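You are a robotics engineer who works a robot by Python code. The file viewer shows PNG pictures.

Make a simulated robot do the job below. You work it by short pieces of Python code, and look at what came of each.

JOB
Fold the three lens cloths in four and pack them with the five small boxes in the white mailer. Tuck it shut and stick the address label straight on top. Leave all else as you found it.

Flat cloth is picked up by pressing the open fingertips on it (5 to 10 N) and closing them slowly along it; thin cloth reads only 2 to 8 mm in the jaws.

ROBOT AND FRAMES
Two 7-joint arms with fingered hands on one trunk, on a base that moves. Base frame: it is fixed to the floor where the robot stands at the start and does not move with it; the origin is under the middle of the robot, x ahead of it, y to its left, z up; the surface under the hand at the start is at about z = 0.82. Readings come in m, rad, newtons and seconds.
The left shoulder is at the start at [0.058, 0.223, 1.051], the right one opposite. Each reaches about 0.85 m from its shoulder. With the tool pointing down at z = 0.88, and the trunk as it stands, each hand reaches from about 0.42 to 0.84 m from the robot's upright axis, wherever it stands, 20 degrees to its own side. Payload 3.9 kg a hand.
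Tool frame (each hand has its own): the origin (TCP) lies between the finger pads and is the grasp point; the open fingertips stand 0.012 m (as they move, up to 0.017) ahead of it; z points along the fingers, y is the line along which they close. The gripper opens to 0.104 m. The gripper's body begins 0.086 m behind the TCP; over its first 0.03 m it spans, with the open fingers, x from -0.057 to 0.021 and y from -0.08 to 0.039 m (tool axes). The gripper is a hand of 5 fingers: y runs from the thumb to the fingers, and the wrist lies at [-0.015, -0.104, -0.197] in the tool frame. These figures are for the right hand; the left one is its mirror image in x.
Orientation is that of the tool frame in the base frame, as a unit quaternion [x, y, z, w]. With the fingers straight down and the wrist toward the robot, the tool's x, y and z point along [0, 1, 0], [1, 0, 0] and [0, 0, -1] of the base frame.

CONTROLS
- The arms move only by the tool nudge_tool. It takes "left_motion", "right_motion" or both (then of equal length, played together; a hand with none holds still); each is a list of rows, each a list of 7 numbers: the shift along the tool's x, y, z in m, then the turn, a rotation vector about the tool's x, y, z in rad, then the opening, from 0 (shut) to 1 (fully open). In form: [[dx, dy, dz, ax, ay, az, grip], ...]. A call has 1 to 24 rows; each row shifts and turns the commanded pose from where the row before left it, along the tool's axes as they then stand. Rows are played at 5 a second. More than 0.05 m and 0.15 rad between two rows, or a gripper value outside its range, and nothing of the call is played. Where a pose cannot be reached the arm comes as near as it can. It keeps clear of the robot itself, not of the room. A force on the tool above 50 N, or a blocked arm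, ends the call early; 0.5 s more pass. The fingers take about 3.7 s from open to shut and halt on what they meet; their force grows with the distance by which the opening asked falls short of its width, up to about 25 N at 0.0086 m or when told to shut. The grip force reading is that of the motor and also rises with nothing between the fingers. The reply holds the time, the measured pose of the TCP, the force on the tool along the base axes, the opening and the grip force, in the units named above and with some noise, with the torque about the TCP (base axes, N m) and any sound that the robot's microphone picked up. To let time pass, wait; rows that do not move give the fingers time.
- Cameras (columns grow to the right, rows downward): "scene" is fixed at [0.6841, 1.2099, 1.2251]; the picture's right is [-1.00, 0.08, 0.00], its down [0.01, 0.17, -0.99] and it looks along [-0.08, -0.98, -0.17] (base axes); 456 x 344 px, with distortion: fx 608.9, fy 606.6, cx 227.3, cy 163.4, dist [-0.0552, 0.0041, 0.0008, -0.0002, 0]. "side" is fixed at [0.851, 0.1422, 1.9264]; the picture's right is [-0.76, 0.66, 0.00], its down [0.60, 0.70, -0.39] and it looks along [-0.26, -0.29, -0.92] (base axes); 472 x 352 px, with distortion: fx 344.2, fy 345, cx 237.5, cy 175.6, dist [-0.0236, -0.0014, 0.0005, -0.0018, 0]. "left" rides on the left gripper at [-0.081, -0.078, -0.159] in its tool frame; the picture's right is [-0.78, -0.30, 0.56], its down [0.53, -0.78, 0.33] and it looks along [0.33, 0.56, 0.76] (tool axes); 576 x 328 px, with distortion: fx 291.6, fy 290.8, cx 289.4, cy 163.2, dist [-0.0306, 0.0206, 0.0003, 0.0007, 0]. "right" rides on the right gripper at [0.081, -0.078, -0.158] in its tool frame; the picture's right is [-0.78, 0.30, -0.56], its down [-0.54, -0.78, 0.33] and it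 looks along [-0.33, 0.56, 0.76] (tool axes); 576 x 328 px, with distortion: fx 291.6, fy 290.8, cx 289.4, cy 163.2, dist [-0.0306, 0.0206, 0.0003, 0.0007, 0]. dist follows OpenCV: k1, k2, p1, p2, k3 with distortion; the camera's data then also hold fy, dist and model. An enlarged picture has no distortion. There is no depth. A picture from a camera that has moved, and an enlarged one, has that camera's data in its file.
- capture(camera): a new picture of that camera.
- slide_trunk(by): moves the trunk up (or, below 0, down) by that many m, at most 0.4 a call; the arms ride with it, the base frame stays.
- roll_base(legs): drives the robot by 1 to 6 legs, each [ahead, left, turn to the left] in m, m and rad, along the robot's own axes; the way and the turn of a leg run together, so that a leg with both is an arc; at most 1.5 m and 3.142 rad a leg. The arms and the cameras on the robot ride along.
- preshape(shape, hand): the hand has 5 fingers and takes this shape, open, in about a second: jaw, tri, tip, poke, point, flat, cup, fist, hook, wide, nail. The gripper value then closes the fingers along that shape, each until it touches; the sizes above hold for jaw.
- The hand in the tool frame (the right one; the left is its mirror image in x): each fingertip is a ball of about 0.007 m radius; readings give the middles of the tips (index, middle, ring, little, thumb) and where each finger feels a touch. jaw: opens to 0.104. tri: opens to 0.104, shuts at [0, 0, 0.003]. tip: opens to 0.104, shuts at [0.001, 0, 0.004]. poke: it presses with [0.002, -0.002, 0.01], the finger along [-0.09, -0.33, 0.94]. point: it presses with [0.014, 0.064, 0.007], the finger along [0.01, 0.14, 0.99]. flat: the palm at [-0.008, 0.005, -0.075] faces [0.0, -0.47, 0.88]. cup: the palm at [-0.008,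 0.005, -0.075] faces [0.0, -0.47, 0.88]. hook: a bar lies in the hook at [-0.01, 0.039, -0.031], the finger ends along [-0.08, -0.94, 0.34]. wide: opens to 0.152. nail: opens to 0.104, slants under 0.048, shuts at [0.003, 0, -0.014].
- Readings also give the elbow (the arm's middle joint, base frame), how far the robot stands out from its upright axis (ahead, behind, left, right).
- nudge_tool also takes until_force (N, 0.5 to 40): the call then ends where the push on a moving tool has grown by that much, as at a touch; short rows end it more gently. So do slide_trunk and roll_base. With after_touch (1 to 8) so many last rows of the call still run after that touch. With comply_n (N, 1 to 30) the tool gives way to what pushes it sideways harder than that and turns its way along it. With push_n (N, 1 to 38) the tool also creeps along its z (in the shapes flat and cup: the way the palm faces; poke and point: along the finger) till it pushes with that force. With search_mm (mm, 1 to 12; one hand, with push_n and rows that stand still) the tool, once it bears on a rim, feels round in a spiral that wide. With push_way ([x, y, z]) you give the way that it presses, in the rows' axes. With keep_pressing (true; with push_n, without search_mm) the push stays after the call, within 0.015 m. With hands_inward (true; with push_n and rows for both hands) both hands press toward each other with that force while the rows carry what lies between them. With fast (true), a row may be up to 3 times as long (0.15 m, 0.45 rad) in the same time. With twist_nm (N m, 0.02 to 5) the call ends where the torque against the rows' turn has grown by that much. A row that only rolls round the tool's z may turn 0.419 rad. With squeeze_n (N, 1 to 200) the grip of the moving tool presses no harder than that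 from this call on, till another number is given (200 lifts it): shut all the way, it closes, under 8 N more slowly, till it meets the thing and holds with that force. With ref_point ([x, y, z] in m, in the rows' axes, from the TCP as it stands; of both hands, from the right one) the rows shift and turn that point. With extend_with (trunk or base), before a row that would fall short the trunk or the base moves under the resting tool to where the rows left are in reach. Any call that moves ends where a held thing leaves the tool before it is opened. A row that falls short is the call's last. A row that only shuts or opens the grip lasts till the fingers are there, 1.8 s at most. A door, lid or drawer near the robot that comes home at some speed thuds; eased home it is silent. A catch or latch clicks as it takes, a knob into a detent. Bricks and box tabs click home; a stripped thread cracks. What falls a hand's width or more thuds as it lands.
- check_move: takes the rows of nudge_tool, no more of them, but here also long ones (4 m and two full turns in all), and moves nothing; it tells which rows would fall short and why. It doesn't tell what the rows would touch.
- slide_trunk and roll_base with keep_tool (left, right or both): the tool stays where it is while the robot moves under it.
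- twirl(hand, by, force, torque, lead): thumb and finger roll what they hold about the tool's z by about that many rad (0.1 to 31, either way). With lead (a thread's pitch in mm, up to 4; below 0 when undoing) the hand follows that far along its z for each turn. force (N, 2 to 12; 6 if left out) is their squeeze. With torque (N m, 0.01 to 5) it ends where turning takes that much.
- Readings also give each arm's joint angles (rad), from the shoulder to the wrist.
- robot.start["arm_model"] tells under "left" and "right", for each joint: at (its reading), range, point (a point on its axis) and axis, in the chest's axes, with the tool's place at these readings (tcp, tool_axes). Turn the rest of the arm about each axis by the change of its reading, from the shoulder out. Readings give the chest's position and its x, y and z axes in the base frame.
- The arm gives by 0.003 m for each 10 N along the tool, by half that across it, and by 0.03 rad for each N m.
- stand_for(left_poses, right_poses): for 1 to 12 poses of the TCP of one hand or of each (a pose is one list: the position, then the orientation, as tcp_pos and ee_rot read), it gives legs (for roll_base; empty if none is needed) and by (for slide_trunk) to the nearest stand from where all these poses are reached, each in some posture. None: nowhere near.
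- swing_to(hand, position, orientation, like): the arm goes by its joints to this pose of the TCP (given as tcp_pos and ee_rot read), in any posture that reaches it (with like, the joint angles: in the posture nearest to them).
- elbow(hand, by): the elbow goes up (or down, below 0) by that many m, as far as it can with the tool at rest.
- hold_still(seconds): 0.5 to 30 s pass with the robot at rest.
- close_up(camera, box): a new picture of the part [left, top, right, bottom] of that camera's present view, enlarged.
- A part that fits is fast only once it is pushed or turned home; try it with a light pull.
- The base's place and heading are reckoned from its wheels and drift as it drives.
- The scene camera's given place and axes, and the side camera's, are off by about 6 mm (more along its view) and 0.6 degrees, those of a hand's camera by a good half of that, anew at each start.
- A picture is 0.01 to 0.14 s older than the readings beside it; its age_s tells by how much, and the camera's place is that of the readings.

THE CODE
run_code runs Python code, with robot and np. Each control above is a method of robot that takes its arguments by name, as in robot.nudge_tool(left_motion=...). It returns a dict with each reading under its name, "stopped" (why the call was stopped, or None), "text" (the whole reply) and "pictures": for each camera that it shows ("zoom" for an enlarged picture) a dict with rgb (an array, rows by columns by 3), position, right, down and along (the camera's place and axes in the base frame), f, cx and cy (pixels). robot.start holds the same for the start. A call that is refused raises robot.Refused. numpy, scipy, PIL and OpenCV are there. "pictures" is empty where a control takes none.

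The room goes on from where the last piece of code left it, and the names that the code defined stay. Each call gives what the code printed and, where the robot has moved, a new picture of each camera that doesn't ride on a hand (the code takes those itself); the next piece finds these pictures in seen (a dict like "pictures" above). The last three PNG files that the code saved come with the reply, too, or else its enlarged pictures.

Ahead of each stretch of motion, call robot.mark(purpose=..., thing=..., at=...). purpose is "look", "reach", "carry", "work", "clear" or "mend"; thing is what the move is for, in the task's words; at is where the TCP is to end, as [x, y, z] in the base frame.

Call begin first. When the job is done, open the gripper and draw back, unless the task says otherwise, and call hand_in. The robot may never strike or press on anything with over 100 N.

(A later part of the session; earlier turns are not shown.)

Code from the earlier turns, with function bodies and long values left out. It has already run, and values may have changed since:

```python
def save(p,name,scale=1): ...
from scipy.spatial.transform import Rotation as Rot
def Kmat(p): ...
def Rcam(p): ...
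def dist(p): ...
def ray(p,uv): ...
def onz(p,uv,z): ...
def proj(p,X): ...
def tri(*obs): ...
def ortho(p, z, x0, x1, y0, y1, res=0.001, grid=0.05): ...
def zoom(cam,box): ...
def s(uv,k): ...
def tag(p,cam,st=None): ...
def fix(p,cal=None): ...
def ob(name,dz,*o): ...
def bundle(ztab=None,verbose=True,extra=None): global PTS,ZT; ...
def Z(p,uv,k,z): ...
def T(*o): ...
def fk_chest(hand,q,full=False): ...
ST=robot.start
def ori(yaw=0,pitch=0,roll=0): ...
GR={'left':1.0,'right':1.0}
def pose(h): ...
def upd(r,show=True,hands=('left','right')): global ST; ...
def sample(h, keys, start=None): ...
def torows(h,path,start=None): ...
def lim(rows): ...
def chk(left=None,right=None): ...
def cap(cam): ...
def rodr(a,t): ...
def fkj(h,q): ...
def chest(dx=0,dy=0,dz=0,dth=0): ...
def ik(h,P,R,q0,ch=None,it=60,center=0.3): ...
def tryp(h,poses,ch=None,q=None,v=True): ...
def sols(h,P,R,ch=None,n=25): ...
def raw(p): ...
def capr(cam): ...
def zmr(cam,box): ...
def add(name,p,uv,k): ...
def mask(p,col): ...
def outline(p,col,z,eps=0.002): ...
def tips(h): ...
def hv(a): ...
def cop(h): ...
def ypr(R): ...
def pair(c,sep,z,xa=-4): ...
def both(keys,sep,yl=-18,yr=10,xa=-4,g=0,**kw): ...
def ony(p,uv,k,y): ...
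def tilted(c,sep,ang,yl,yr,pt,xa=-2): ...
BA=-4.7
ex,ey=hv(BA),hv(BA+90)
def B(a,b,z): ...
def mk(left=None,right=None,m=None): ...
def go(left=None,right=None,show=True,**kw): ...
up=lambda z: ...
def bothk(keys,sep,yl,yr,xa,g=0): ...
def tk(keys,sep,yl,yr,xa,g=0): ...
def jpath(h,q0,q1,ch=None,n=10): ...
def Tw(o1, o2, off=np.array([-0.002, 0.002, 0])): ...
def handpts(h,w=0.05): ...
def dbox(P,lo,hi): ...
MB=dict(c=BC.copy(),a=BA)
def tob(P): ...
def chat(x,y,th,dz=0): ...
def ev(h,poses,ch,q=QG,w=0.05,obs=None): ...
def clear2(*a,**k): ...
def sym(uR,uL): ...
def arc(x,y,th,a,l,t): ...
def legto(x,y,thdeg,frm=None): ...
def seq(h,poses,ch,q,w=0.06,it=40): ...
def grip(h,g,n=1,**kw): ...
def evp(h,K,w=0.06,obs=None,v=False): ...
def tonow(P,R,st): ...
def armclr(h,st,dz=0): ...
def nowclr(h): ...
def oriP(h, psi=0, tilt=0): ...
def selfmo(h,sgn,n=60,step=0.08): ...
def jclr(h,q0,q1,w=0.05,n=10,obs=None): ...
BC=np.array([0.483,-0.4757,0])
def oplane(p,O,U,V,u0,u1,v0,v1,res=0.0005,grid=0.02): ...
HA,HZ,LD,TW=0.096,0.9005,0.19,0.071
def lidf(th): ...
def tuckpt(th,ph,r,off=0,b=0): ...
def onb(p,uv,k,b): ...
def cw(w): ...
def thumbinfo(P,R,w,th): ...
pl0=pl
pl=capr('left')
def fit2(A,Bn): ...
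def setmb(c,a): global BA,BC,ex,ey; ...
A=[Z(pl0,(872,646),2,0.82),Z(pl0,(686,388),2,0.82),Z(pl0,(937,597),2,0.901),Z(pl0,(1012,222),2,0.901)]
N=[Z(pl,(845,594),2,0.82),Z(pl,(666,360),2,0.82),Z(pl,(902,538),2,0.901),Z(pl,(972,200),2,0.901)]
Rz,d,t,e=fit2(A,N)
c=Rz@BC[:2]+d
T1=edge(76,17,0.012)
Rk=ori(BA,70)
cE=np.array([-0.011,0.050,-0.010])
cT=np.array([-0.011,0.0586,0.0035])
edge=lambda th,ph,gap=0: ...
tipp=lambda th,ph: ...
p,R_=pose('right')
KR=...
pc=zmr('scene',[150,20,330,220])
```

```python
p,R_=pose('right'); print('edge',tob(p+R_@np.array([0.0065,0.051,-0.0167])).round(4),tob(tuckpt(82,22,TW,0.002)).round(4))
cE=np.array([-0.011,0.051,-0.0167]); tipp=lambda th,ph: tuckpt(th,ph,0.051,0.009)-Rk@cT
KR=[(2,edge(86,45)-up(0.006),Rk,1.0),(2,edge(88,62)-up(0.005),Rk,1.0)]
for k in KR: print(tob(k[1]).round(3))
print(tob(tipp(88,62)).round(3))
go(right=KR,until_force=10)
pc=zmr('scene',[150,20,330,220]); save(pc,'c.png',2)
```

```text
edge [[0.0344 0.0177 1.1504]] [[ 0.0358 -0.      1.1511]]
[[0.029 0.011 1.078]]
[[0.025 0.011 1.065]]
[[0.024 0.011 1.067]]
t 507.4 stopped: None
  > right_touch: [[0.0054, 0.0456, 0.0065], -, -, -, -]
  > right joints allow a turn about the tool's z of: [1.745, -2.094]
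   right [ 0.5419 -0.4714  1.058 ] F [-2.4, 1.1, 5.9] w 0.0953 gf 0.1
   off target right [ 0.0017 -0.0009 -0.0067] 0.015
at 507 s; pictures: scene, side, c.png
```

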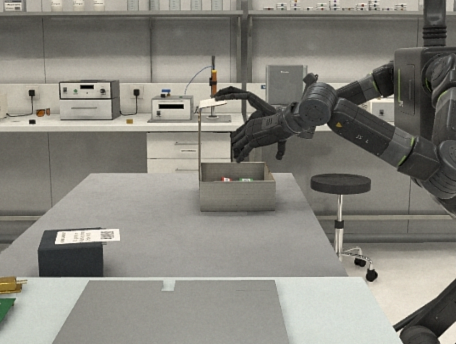

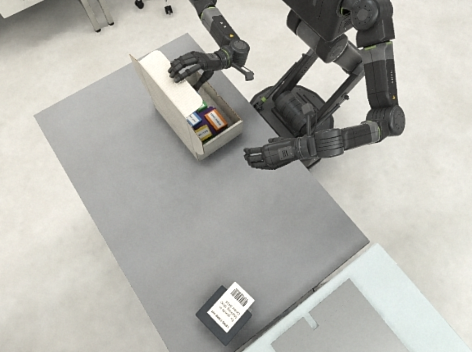

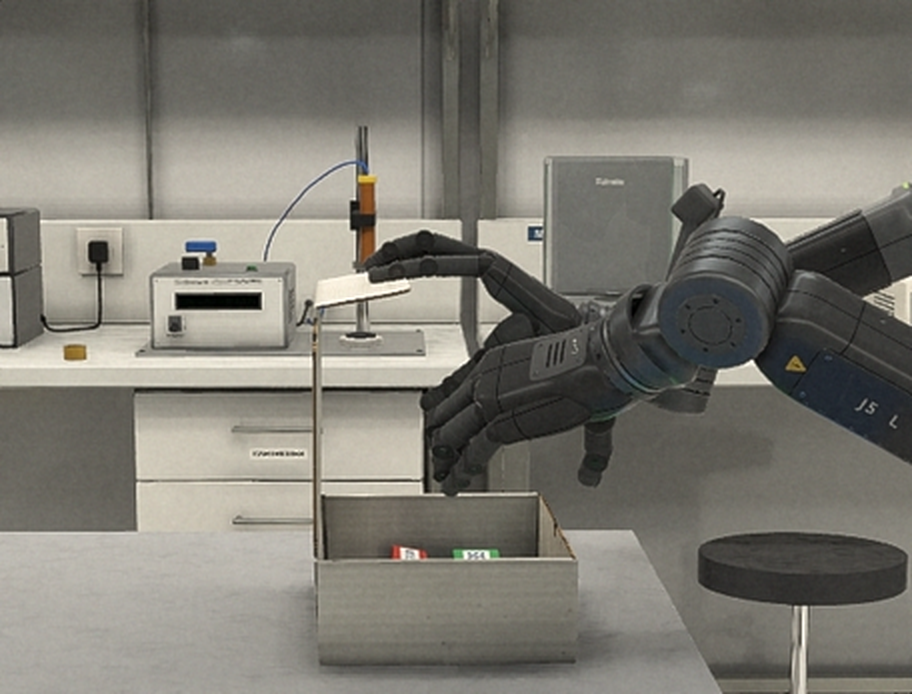

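```python
p,R_=pose('right'); cp=p+R_@np.array([0.0054,0.0456,0.0065]); print('contact',tob(cp).round(4),ST['right_fingertips'])
for n,uv,b in [('hinge',(320,556),0.135),('crease',(317,305),0.133),('top',(410,288),0.11)]: print(n,onb(pc,uv,2,b).round(4))
cr=tuckpt(91,0,0); d=cp-cr; d-=(d@ey)*ey; print(np.linalg.norm(d))
KR=[]
for a in (8,16,24):
    d2=Rot.from_rotvec(-ey*np.radians(a)).as_matrix()@d; KR.append((1,p+d2-d-0.0007*a/8*ex,R_,1.0)); print(tob(KR[-1][1]).round(4))
go(right=KR,until_force=10)
pc=zmr('scene',[150,20,330,220]); save(pc,'c.png',2)
pl0=pl; pl=capr('left'); save(pl,'l.png',2)
```

```text
contact [[0.0486 0.0159 1.0983]] [[0.0068, 0.0516, 0.005], [-0.0109, 0.0586, 0.0033], [-0.0279, 0.0588, 0.0005], [-0.043, 0.057, -0.0186], [-0.0003, -0.0589, 0.0014]]
hinge [0.1022 0.135  0.9001]
crease [0.1028 0.133  1.09  ]
top [0.033  0.11   1.1006]
0.05134570868366981
[[0.0251 0.0102 1.0509]]
[[0.0248 0.0102 1.0437]]
[[0.0255 0.0102 1.0367]]
t 510.9 stopped: None
  > right_touch: [[0.0055, 0.0483, 0.0074], -, -, -, -]
  > right joints allow a turn about the tool's z of: [1.745, -2.269]
   right [ 0.5406 -0.4711  1.0372] F [-2.4, 0.9, 6.2] w 0.0956 gf 0.1
at 511 s; pictures: scene, side, c.png, l.png
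```

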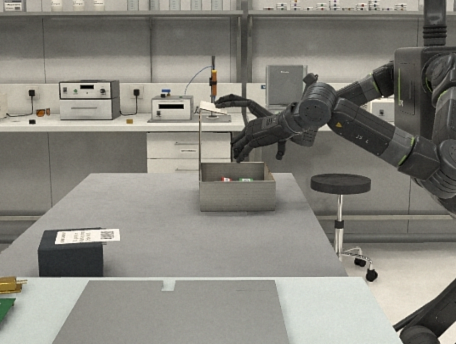

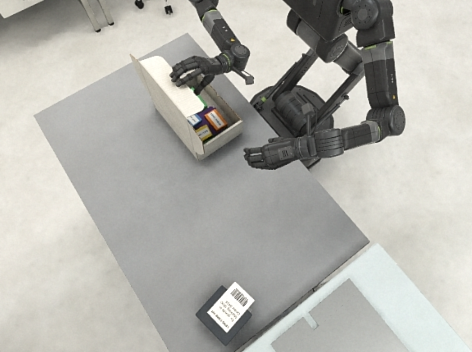

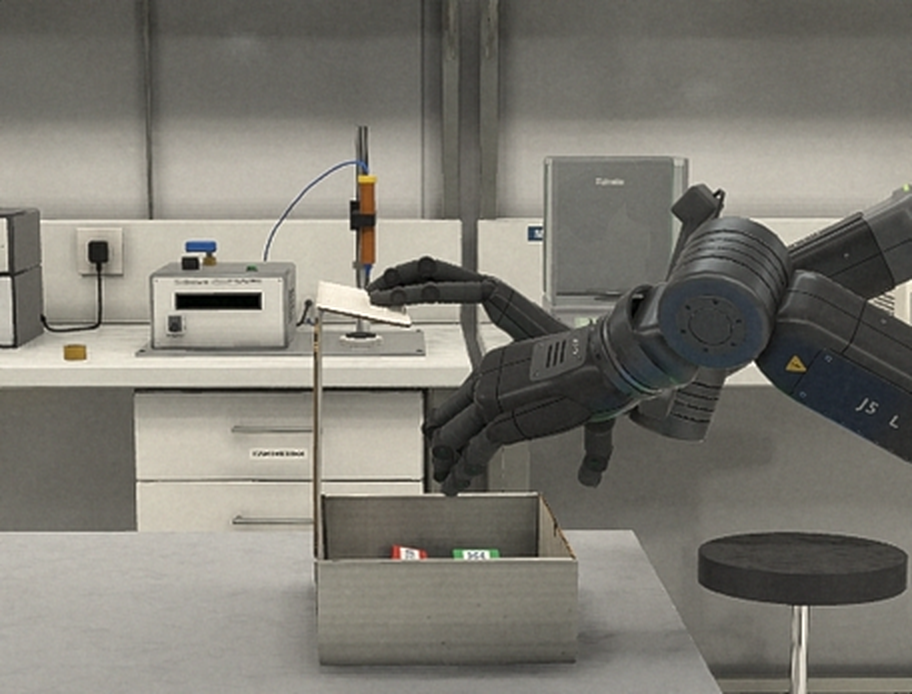

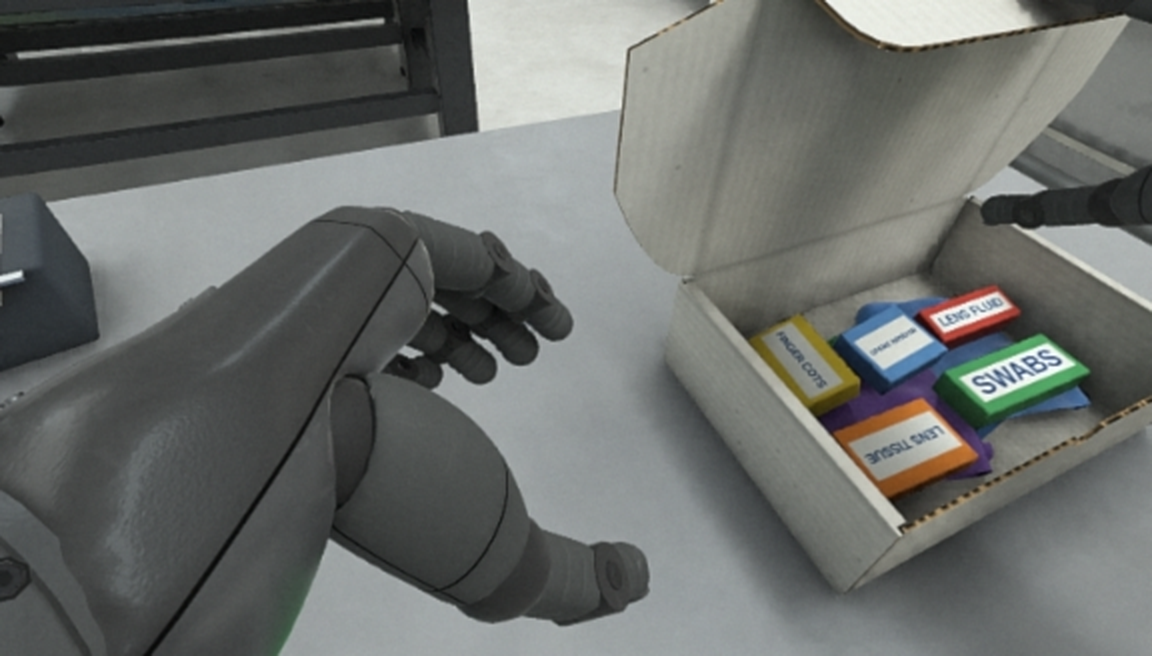

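```python
p,R_=pose('right')
robot.mark(purpose='clear',thing='tuck flap of the white mailer',at=list(p+up(0.045)-0.06*ex))
go(right=[(2,p+up(0.04)-0.008*ex,R_,1.0),(2,p+up(0.05)-0.06*ex-0.02*ey,R_,0.9)],show=False)
pc=zmr('scene',[150,20,330,220]); save(pc,'c.png',2)
```

```text
at 513 s; pictures: scene, side, c.png
```

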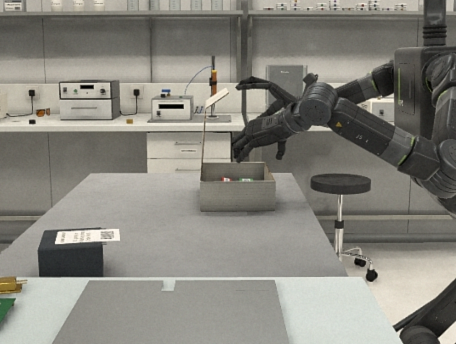

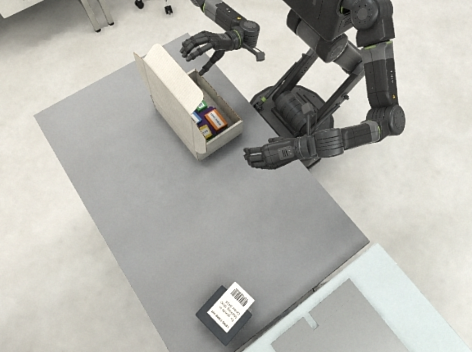

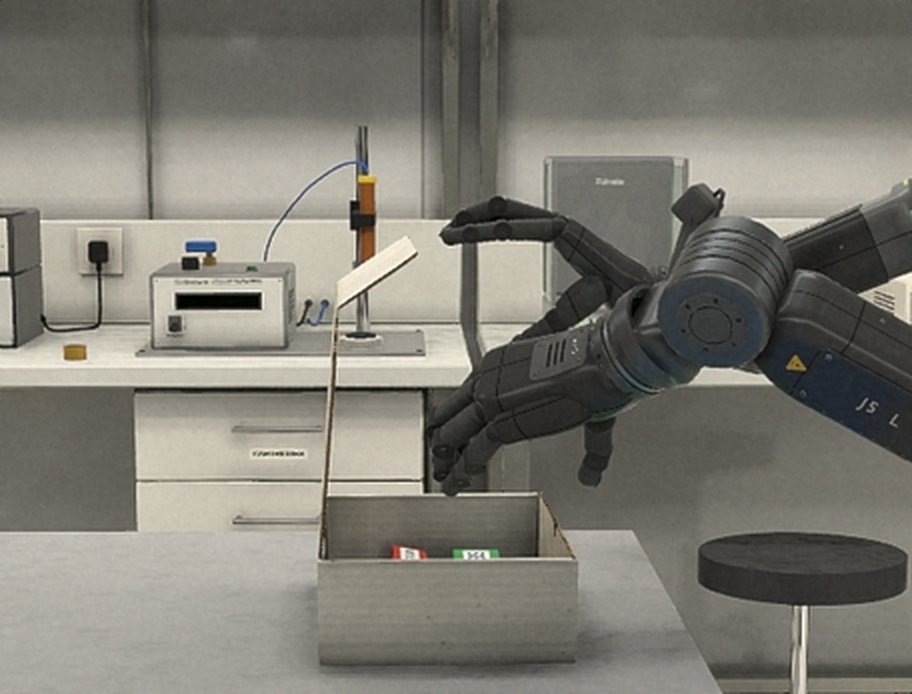

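```python
A=[Z(pl0,(845,594),2,0.82),Z(pl0,(666,360),2,0.82),Z(pl0,(902,538),2,0.901),Z(pl0,(972,200),2,0.901)]
N=[Z(pl,(846,592),2,0.82),Z(pl,(665,358),2,0.82),Z(pl,(902,536),2,0.901),Z(pl,(972,197),2,0.901)]
Rz,d,t,e=fit2(A,N); c=Rz@BC[:2]+d; print(t,e,c-BC[:2]); print(tob(np.array(N)).round(4))
for n,uv,b in [('hinge',(322,556),0.135),('crease',(337,308),0.133),('top',(417,254),0.11),('flap tip',(335,337),0.2)]: print(n,onb(pc,uv,2,b).round(4))
robot.mark(purpose='reach',thing='side flaps of the white mailer',at=list(B(0.087,-0.166,1.043)))
upd(robot.preshape(shape='tip',hand='right')); upd(robot.preshape(shape='tip',hand='left')); GR['left']=GR['right']=1.0
print(ST['right_fingertips'],ST['left_fingertips'])
pl=capr('left'); save(pl,'l.png',2)
```

```text
0.11485095695768822 0.0028640145766943848 [ 0.0013 -0.002 ]
[[-0.0987  0.1444  0.82  ]
 [ 0.0988  0.1479  0.82  ]
 [-0.1001  0.1496  0.901 ]
 [ 0.0944 -0.1376  0.901 ]]
hinge [0.1006 0.135  0.9001]
crease [0.0879 0.133  1.0877]
top [0.0277 0.11   1.1261]
flap tip [0.0892 0.2    1.0729]
t 513.6 stopped: None
   left [ 0.4871 -0.1849  0.9993] F [-0.6, 0.3, -0.3] w 0.0721 gf 0.0
   right [ 0.4818 -0.4881  1.085 ] F [-1.2, 0.5, 0.9] w 0.0972 gf 0.1
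t 514.5 stopped: None
   left [ 0.487  -0.1849  0.9993] F [-0.7, 0.3, -0.3] w 0.1021 gf 0.0
   right [ 0.4817 -0.488   1.085 ] F [-1.1, 0.5, 1.0] w 0.097 gf 0.1
[[0.0007, 0.0572, 0.0033], [-0.009, -0.0042, -0.0461], [-0.0252, -0.0074, -0.0547], [-0.0363, -0.0084, -0.0613], [0.0002, -0.0595, 0.0021]] [[0.0, 0.0572, 0.0029], [0.0084, -0.0038, -0.042], [0.0244, -0.0076, -0.053], [0.0372, -0.0091, -0.0565], [0.0003, -0.0598, 0.002]]
at 515 s; pictures: scene, side, l.png
```

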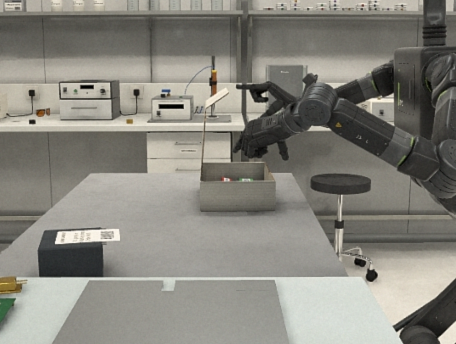

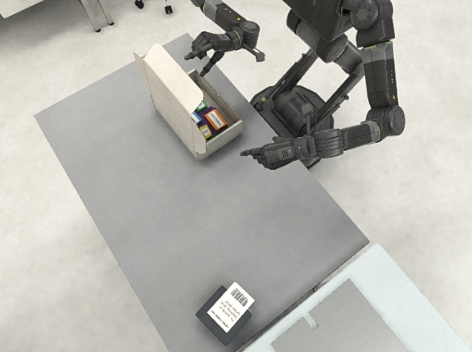

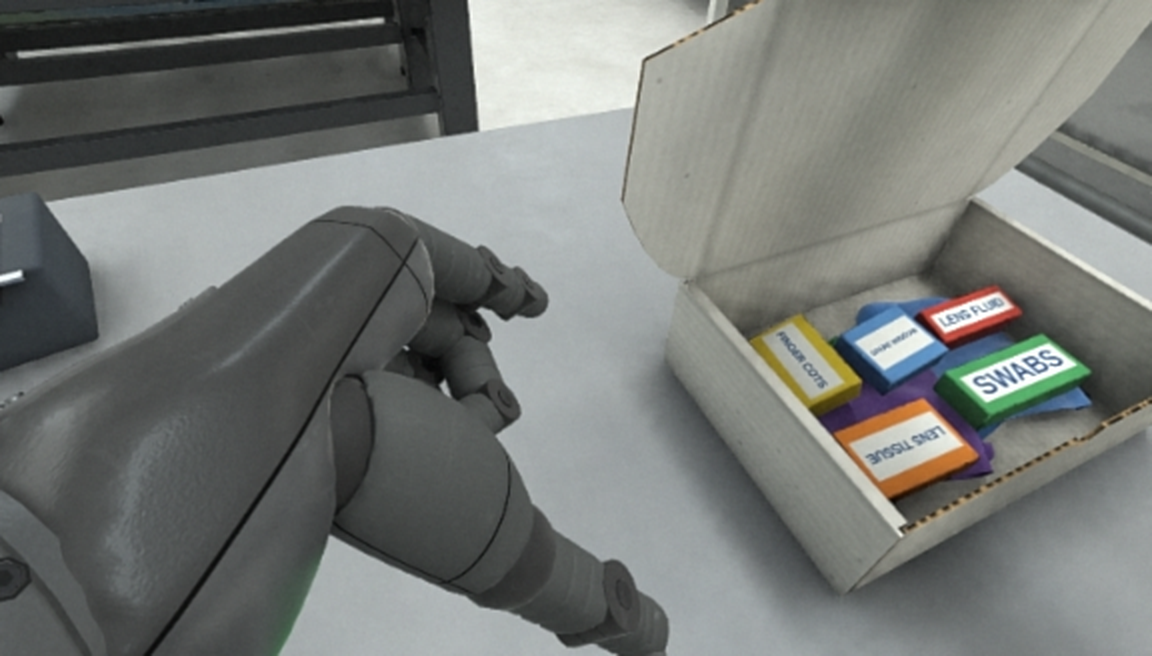

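```python
upd(robot.preshape(shape='jaw',hand='right'),False); upd(robot.preshape(shape='jaw',hand='left'),False); GR['left']=GR['right']=1.0
CB=0.1345
def sidept(h,th,ph,d=0.15,r=0.032):
    u,n=lidf(th); f=np.radians(ph); sg=1 if h=='left' else -1
    return B(HA,0,HZ)+d*u+r*np.sin(f)*n+sg*(CB+r*np.cos(f))*ey
th0=86.3
SEQ=[(th0,0,30),(th0-1,12,48),(84,32,64),(83,60,70),(80,93,70),(65,94,70),(48,93,70),(33,91,68)]
for h in ('left','right'):
    P0=sidept(h,th0,0); R0_=oriP(h,30)
    ev(h,[(P0-0.07*R0_[:,2],R0_)]+[(sidept(h,t,f),oriP(h,ps)) for t,f,ps in SEQ],chest(),ST[h+'_joint angles'],w=0.03)
```

```text
left [ 0.578 -0.256  1.05 ] err 0.000 marg 0.77 [ 0.39  0.53 -0.03  1.75  1.06 -0.53  1.14] elb [ 0.12 -0.08  0.91] clr (0.031, 0.14, 0.202)
left [ 0.61  -0.318  1.05 ] err 0.000 marg 0.84 [ 0.52  0.44 -0.19  1.66  0.82 -0.49  1.32] elb [ 0.16 -0.11  0.91] clr (-0.007, 0.106, 0.149)
left [ 0.601 -0.319  1.049] err 0.000 marg 0.57 [ 0.42  0.17 -0.1   1.83  0.04 -0.62  1.74] elb [ 0.14 -0.19  0.88] clr (-0.007, 0.106, 0.113)
left [ 0.587 -0.322  1.048] err 0.000 marg 0.51 [ 0.4   0.1  -0.25  1.89 -0.6  -0.82  2.2 ] elb [ 0.13 -0.22  0.87] clr (0.011, 0.092, 0.101)
left [ 0.573 -0.333  1.046] err 0.000 marg 0.51 [ 0.41  0.11 -0.37  1.9  -0.79 -0.98  2.37] elb [ 0.13 -0.22  0.87] clr (0.027, 0.086, 0.104)
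left [ 0.56  -0.35   1.043] err 0.000 marg 0.51 [ 0.4   0.11 -0.44  1.92 -0.84 -1.03  2.41] elb [ 0.13 -0.22  0.87] clr (0.038, 0.081, 0.109)
left [ 0.525 -0.348  1.023] err 0.000 marg 0.51 [ 0.28  0.12 -0.46  2.01 -0.9  -1.02  2.44] elb [ 0.09 -0.21  0.86] clr (0.073, 0.061, 0.118)
left [ 0.494 -0.346  0.991] err 0.000 marg 0.46 [ 0.13  0.11 -0.45  2.05 -1.01 -0.96  2.51] elb [ 0.04 -0.21  0.85] clr (0.105, 0.039, 0.126)
left [ 0.475 -0.344  0.955] err 0.000 marg 0.43 [-0.    0.08 -0.39  2.04 -1.1  -0.8   2.58] elb [ 0.   -0.22  0.84] clr (0.123, 0.01, 0.133)
right [ 0.555 -0.71   1.05 ] err 0.000 marg 0.73 [ 0.71  0.88 -0.72  1.7   0.35 -0.16  2.27] elb [ 0.08 -0.94  1.01] clr (0.031, 0.14, 0.202)
right [ 0.593 -0.651  1.05 ] err 0.000 marg 0.91 [ 0.75  0.64 -0.67  1.6   0.42 -0.27  2.03] elb [ 0.13 -0.88  0.97] clr (-0.007, 0.106, 0.151)
right [ 0.583 -0.65   1.049] err 0.000 marg 0.67 [ 0.51  0.27 -0.33  1.77 -0.1  -0.61  2.04] elb [ 0.11 -0.78  0.9 ] clr (-0.007, 0.106, 0.116)
right [ 0.57  -0.645  1.048] err 0.000 marg 0.51 [ 0.46  0.1  -0.37  1.82 -0.62 -0.84  2.29] elb [ 0.1  -0.72  0.88] clr (0.011, 0.092, 0.102)
right [ 0.557 -0.633  1.046] err 0.000 marg 0.49 [ 0.47  0.09 -0.47  1.83 -0.8  -0.99  2.41] elb [ 0.11 -0.71  0.88] clr (0.027, 0.086, 0.105)
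right [ 0.547 -0.615  1.043] err 0.000 marg 0.48 [ 0.46  0.08 -0.53  1.85 -0.84 -1.03  2.45] elb [ 0.1  -0.71  0.88] clr (0.038, 0.081, 0.109)
right [ 0.512 -0.613  1.023] err 0.000 marg 0.49 [ 0.34  0.09 -0.54  1.94 -0.91 -1.03  2.47] elb [ 0.07 -0.71  0.86] clr (0.073, 0.061, 0.118)
right [ 0.48  -0.611  0.991] err 0.000 marg 0.48 [ 0.19  0.09 -0.54  1.99 -1.02 -0.97  2.52] elb [ 0.02 -0.7   0.85] clr (0.105, 0.039, 0.126)
right [ 0.461 -0.612  0.955] err 0.000 marg 0.42 [ 0.06  0.06 -0.48  1.98 -1.1  -0.81  2.59] elb [-0.02 -0.69  0.84] clr (0.123, 0.01, 0.133)
at 518 s; pictures: scene, side
```

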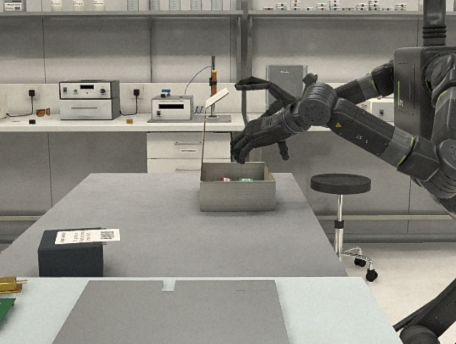

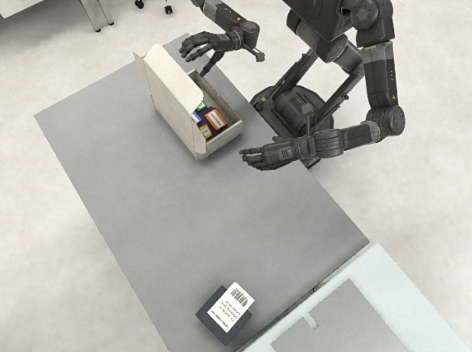

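```python
from scipy.spatial.transform import Slerp
def slerp(Ra,Rb,t): return Slerp([0,1],Rot.from_matrix([Ra,Rb]))(t).as_matrix()
pre={h:sidept(h,th0,0)-0.065*oriP(h,30)[:,2] for h in ('left','right')}
pR,RR=pose('right'); pL,RL=pose('left'); g=0.46
KR=[(6,B(-0.045,-0.16,1.07),slerp(RR,oriP('right',30),0.45),0.7),(5,B(-0.005,-0.25,1.055),slerp(RR,oriP('right',30),0.85),0.5),(3,pre['right'],oriP('right',30),g)]
KL=[(6,B(-0.025,0.275,1.02),slerp(RL,oriP('left',30),0.45),0.7),(5,B(0.01,0.255,1.045),slerp(RL,oriP('left',30),0.85),0.5),(3,pre['left'],oriP('left',30),g)]
o=evp('left',KL,0.06); o2=evp('right',KR,0.06); r=chk(left=KL,right=KR)
if 'every row is in reach' in r['text']:
    go(left=KL,right=KR,squeeze_n=12); print(ST['left_joint angles'],ST['right_joint angles'])
    pl=capr('left'); pr=capr('right'); save(pl,'l.png',2); save(pr,'r.png',2)
```

```text
rows 14 err 0.000 marg 0.70 clr [0.028 0.142 0.198]
rows 14 err 0.000 marg 0.24 clr [0.028 0.133 0.179]
  rows left 14 max step 0.021 turn 0.083
  rows right 14 max step 0.029 turn 0.135
every row is in reach
left fingertips at the last pose, as now bent (base frame): [[0.633, -0.237, 1.057], [0.634, -0.237, 1.04], [0.632, -0.233, 1.023], [0.622, -0.217, 1.008], [0.527, -0.289, 1.052]]
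right fingertips at the last pose, as now bent (base frame): [[0.603, -0.732, 1.056], [0.608, -0.735, 1.039], [0.606, -0.737, 1.022], [0.593, -0.753, 1.007], [0.507, -0.671, 1.05]]
t 524.4 stopped: None
  > left joints allow a turn about the tool's z of: [0.175, -2.793]
  > right joints allow a turn about the tool's z of: [0.698, -2.094]
   left [ 0.5814 -0.2596  1.05  ] F [-0.9, 0.3, 0.1] w 0.0477 gf 0.1
   right [ 0.5568 -0.7065  1.0489] F [0.5, 1.8, 1.9] w 0.0475 gf 0.1
[0.405, 0.403, 0.079, 1.737, 1.056, -0.649, 1.021] [0.784, 0.915, -0.843, 1.696, -0.07, -0.168, 2.742]
at 524 s; pictures: scene, side, l.png, r.png
```

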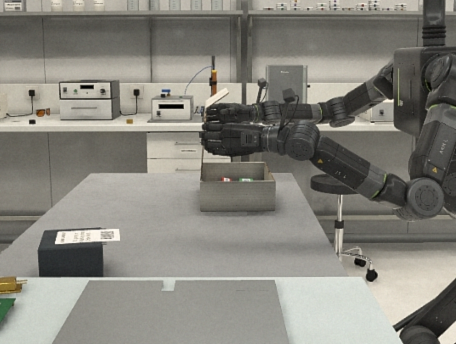

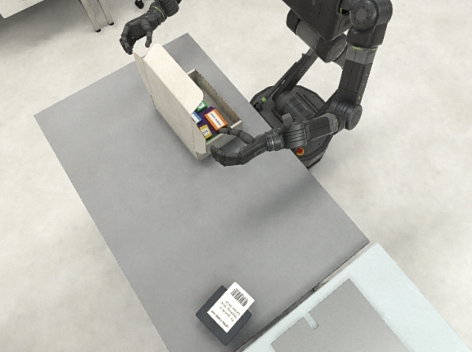

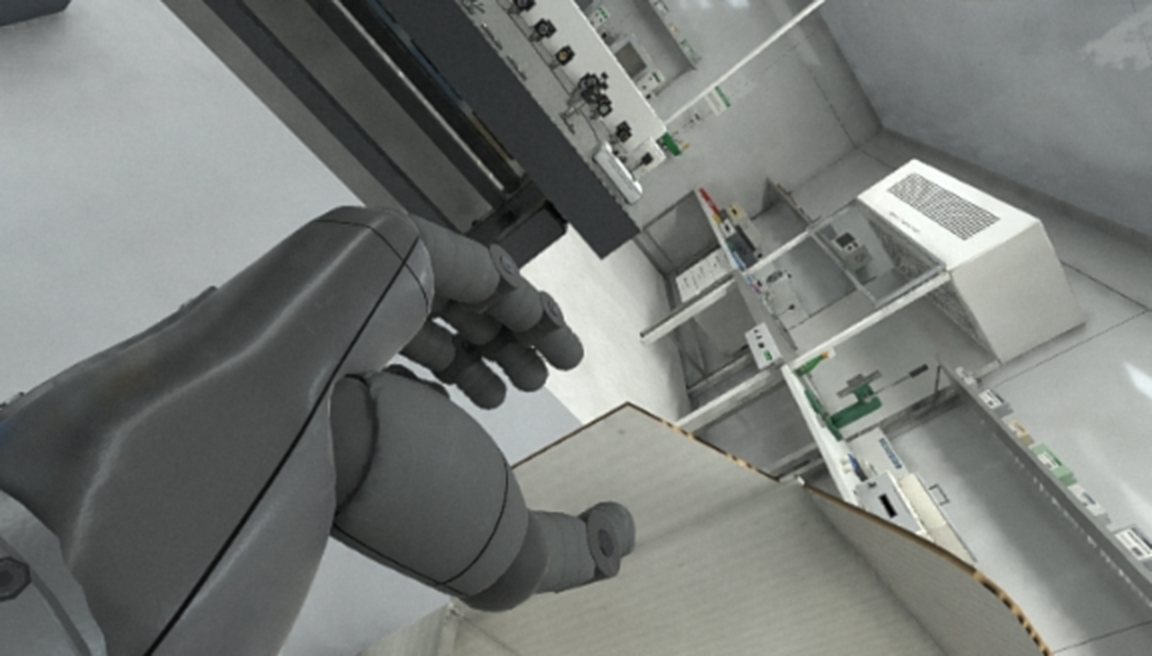

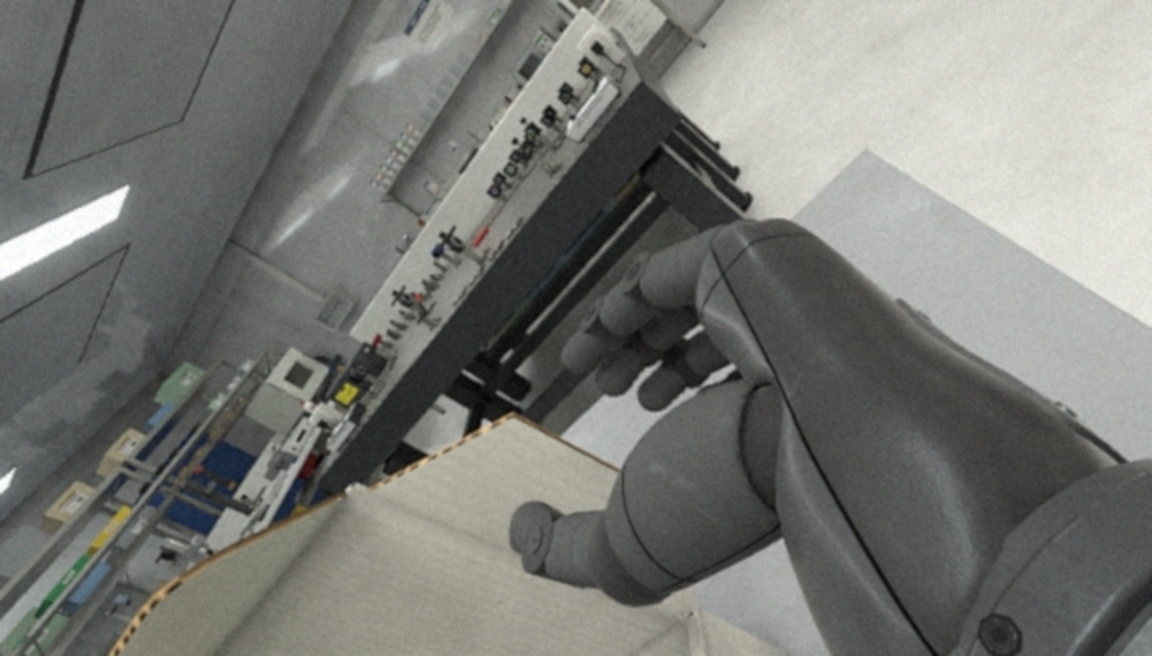

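```python
def onpl(p,uv,k,O,n):
    q=fix(p); o=np.array(q['position']); X=onz(q,s(uv,k),o[2]-0.1); d=X-o
    return o+d*((O-o)@n)/(d@n)
u,n=lidf(th0); O=B(HA,0,HZ)+0.002*n
for nm,p_,uv in [('L corner',pl,(628,403)),('L crease top',pl,(801,481)),('L hinge',pl,(455,608)),('R corner',pr,(514,413)),('R crease top',pr,(352,487)),('R hinge',pr,(693,615))]:
    print(nm,tob(onpl(p_,uv,2,O,n)).round(4))
def sideK(seq,g,nr):
    return {h:[(k,sidept(h,t,f),oriP(h,ps),g) for k,(t,f,ps) in zip(nr,seq)] for h in ('left','right')}
K=sideK(SEQ,0.0,[2,3,3,2,2,2,2,2]); r=chk(**K)
```

```text
L corner [[0.0839 0.2049 1.0563]]
L crease top [[0.0819 0.1292 1.0882]]
L hinge [[0.0941 0.1457 0.8983]]
R corner [[ 0.0839 -0.1985  1.0573]]
R crease top [[ 0.0819 -0.1264  1.0882]]
R hinge [[ 0.0942 -0.1383  0.8975]]
  rows left 18 max step 0.044 turn 0.105
  rows right 18 max step 0.045 turn 0.105
every row is in reach
left fingertips at the last pose, as now bent (base frame): [[0.49, -0.319, 0.963], [0.49, -0.319, 0.946], [0.486, -0.316, 0.93], [0.476, -0.31, 0.914], [0.462, -0.376, 0.957]]
right fingertips at the last pose, as now bent (base frame): [[0.474, -0.639, 0.962], [0.474, -0.639, 0.945], [0.471, -0.641, 0.928], [0.46, -0.647, 0.914], [0.452, -0.58, 0.956]]
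at 524 s; pictures: scene, side
```

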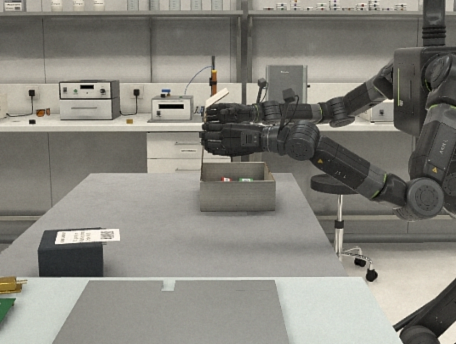

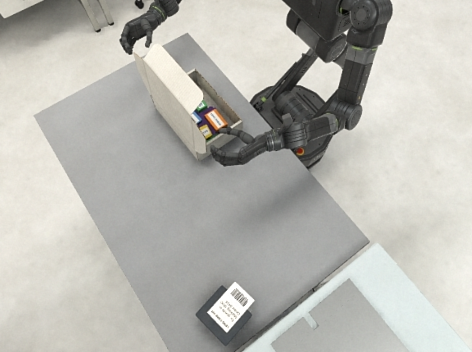

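```python
setmb(BC+0.003*ey,BA); CB=0.1325
K={h:[(3,sidept(h,th0,0),oriP(h,28),0.3)] for h in ('left','right')}
go(**K,show=False)
r=robot.nudge_tool(left_motion=[[0,0,0,0,0,0,0.0]]*2,right_motion=[[0,0,0,0,0,0,0.0]]*2); GR['left']=GR['right']=0.0; upd(r)
print(ST['left_fingertips'],ST['right_fingertips'])
pl=capr('left'); save(pl,'l.png',2)
pz=zmr('side',[110,10,280,170]); save(pz,'z.png',2)
```

```text
t 528.7 stopped: None
  > left_touch: [[-0.006, -0.0014, -0.0007], [0.0122, -0.0013, 0.0021], [0.0283, 0.0019, -0.0018], -, [-0.0007, -0.0061, 0.0049]]
  > right_touch: [[0.0063, -0.0033, 0.0004], [-0.0118, -0.0016, 0.001], [-0.0272, -0.0005, -0.0021], -, [0.0011, -0.0083, 0.0041]]
  > left joints allow a turn about the tool's z of: [0.175, -2.618]
  > right joints allow a turn about the tool's z of: [2.443, -1.745]
   left [ 0.6088 -0.3183  1.0502] F [-1.1, -1.0, -0.1] w 0.002 gf 11.9
   right [ 0.5934 -0.6448  1.0507] F [1.6, 3.0, 2.4] w 0.0035 gf 11.7
[[-0.006, 0.0051, 0.0032], [0.0107, 0.0043, 0.0036], [0.0282, 0.0069, 0.0], [0.0435, 0.0159, -0.0116], [0.0002, -0.0109, 0.0023]] [[0.0064, 0.002, 0.0028], [-0.0107, 0.0026, 0.0029], [-0.0268, 0.0047, -0.0001], [-0.0434, 0.0129, -0.0121], [0.0005, -0.0131, 0.0015]]
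at 529 s; pictures: scene, side, l.png, z.png
```

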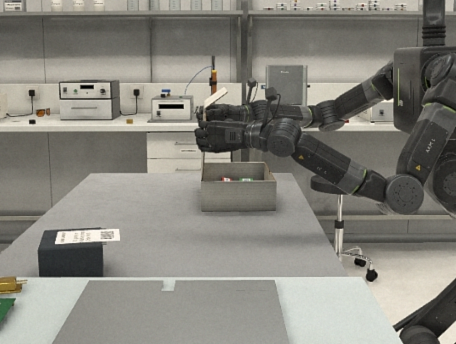

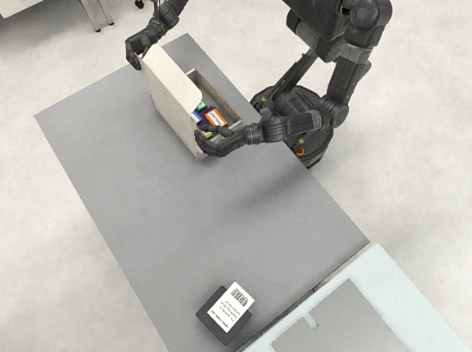

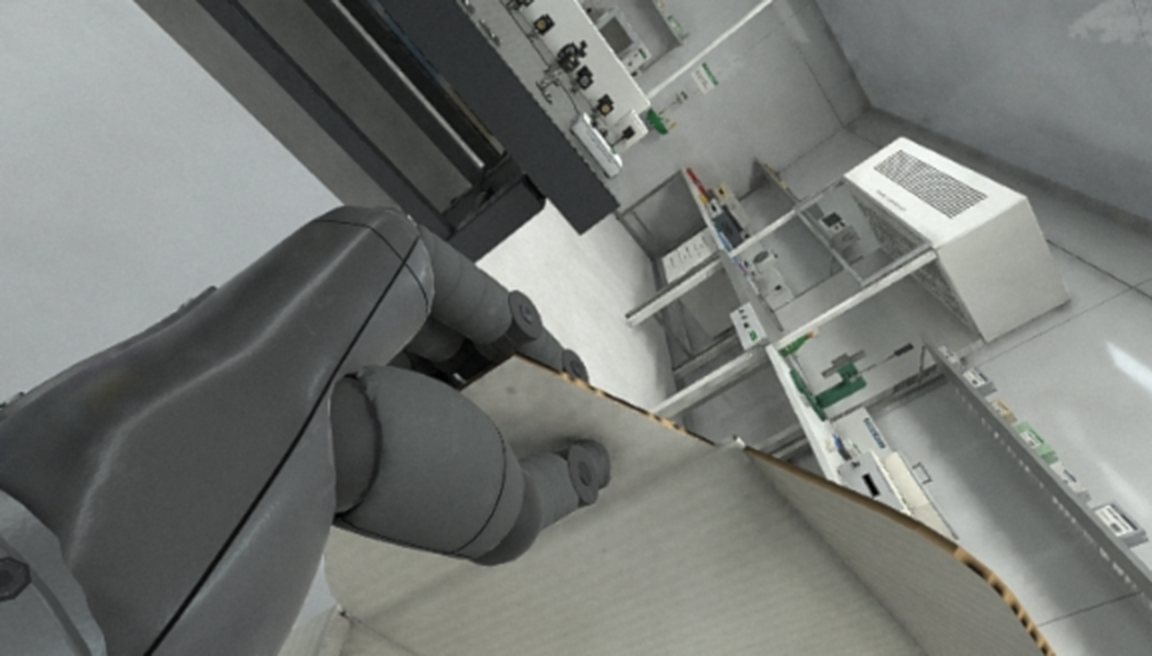

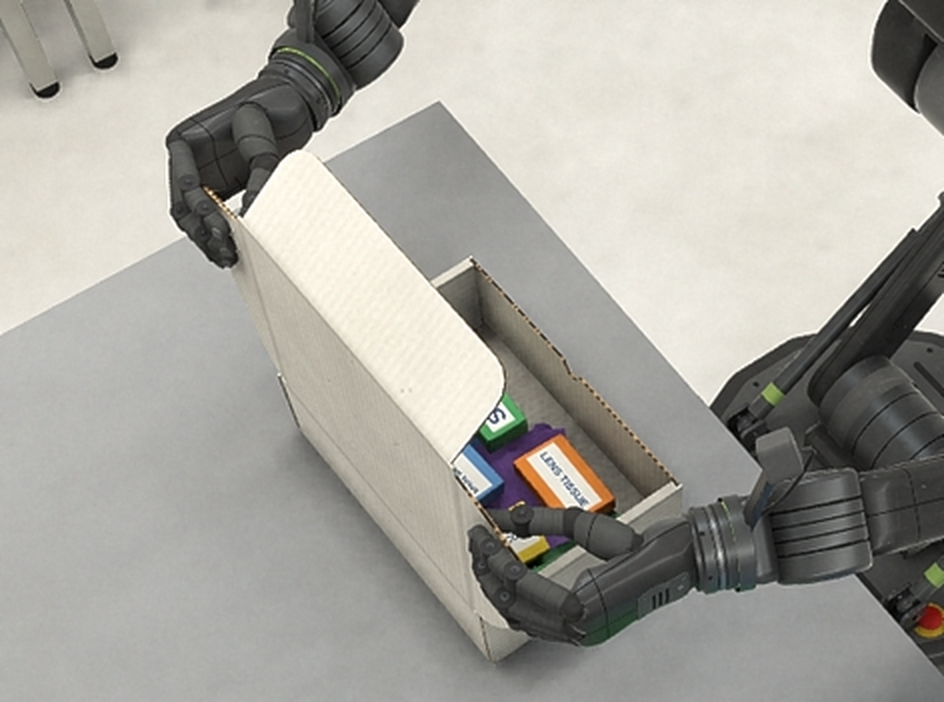

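```python
cP={'left':np.array([0,-0.003,0.002]),'right':np.array([0,-0.005,0.002])}
for h in cP:
    p,R_=pose(h); print(h,tob(p+R_@cP[h]).round(4))
def sideK(seq,g,nr,r=0.029):
    return {h:[(k,sidept(h,t,f,r=r)-oriP(h,ps)@cP[h],oriP(h,ps),g) for k,(t,f,ps) in zip(nr,seq)] for h in ('left','right')}
robot.mark(purpose='work',thing='side flaps of the white mailer',at=list(sidept('right',80,93)))
K=sideK([(85,8,46),(84.5,22,60),(84,36,68)],0.0,[3,3,2])
go(**K,until_force=14); print(ST['left_joint angles'],ST['right_joint angles'])
pz=zmr('side',[110,10,280,170]); save(pz,'z.png',2)
pc=zmr('scene',[150,20,330,220]); save(pc,'c.png',2)
```

```text
left [[0.0836 0.1604 1.0502]]
right [[ 0.0832 -0.1592  1.0507]]
t 532.2 stopped: None
  > left_touch: [[-0.0076, 0.0138, -0.0318], [0.012, -0.002, 0.0024], [0.0267, 0.0004, -0.0021], -, [-0.0003, -0.0079, 0.0047]]
  > right_touch: [[0.0046, -0.0035, 0.0002], [-0.0112, -0.0032, 0.0007], [-0.0286, -0.0014, -0.0024], [-0.0473, 0.0152, -0.0315], [0.0008, -0.009, 0.0046]]
  > left joints allow a turn about the tool's z of: [4.189, -2.443]
  > right joints allow a turn about the tool's z of: [2.269, -6.109]
   left [ 0.5854 -0.321   1.0484] F [-1.7, -5.3, -0.2] w 0.0001 gf 12.5
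   right [ 0.57   -0.64    1.0487] F [1.5, 6.9, 4.4] w 0.0013 gf 11.7
[0.445, 0.201, -0.38, 1.885, -0.688, -0.958, 2.402] [0.597, 0.281, -0.637, 1.808, -0.67, -1.068, 2.581]
at 532 s; pictures: scene, side, z.png, c.png
```

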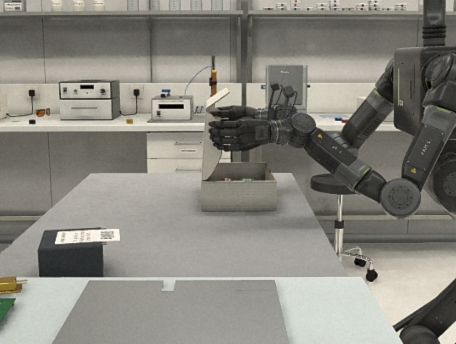

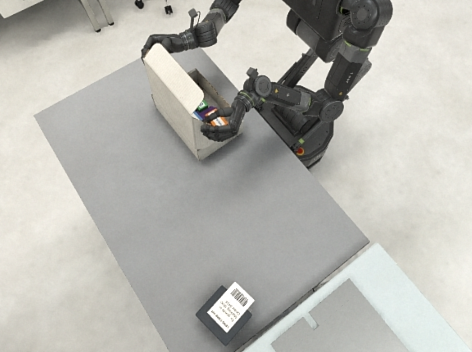

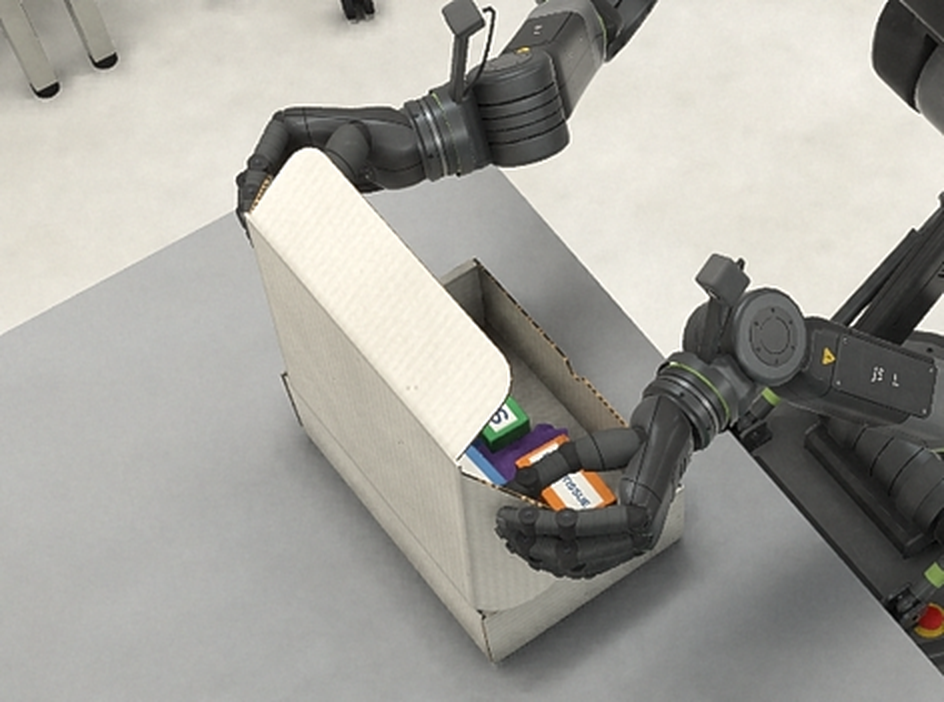

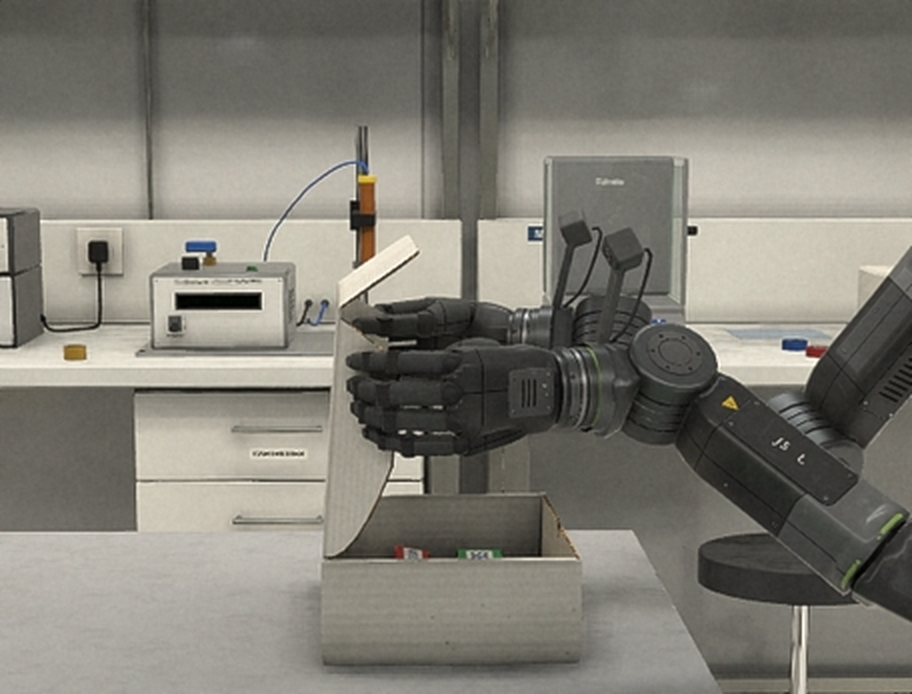

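```python
K=sideK([(84,55,70),(83,75,70),(81,96,70)],0.0,[2,2,2])
go(**K,until_force=14)
pz=zmr('side',[110,10,280,170]); save(pz,'z.png',2)
pl=capr('left'); pr=capr('right'); save(pl,'l.png',2); save(pr,'r.png',2)
```

```text
t 534.0 stopped: None
  > left_touch: [[-0.0059, -0.0007, 0.0025], [0.0113, -0.0007, 0.0045], [0.0276, -0.0009, 0.0006], -, [-0.0014, -0.0051, 0.0008]]
  > right_touch: [[0.0062, -0.0019, 0.0034], [-0.0109, -0.0023, 0.0038], [-0.0265, -0.0018, 0.001], -, [0.0017, -0.006, 0.0012]]
  > left joints allow a turn about the tool's z of: [6.283, -1.745]
  > right joints allow a turn about the tool's z of: [1.745, -6.283]
   left [ 0.5652 -0.3412  1.0449] F [-1.6, 7.5, 0.5] w 0.0022 gf 11.8
   right [ 0.5511 -0.6211  1.0449] F [-0.3, -5.7, 5.1] w 0.002 gf 11.6
   off target left [0.0001 0.0055 0.0008] 0.021
   off target right [-0.001  -0.0069  0.0008] 0.025
at 534 s; pictures: scene, side, z.png, l.png, r.png
```

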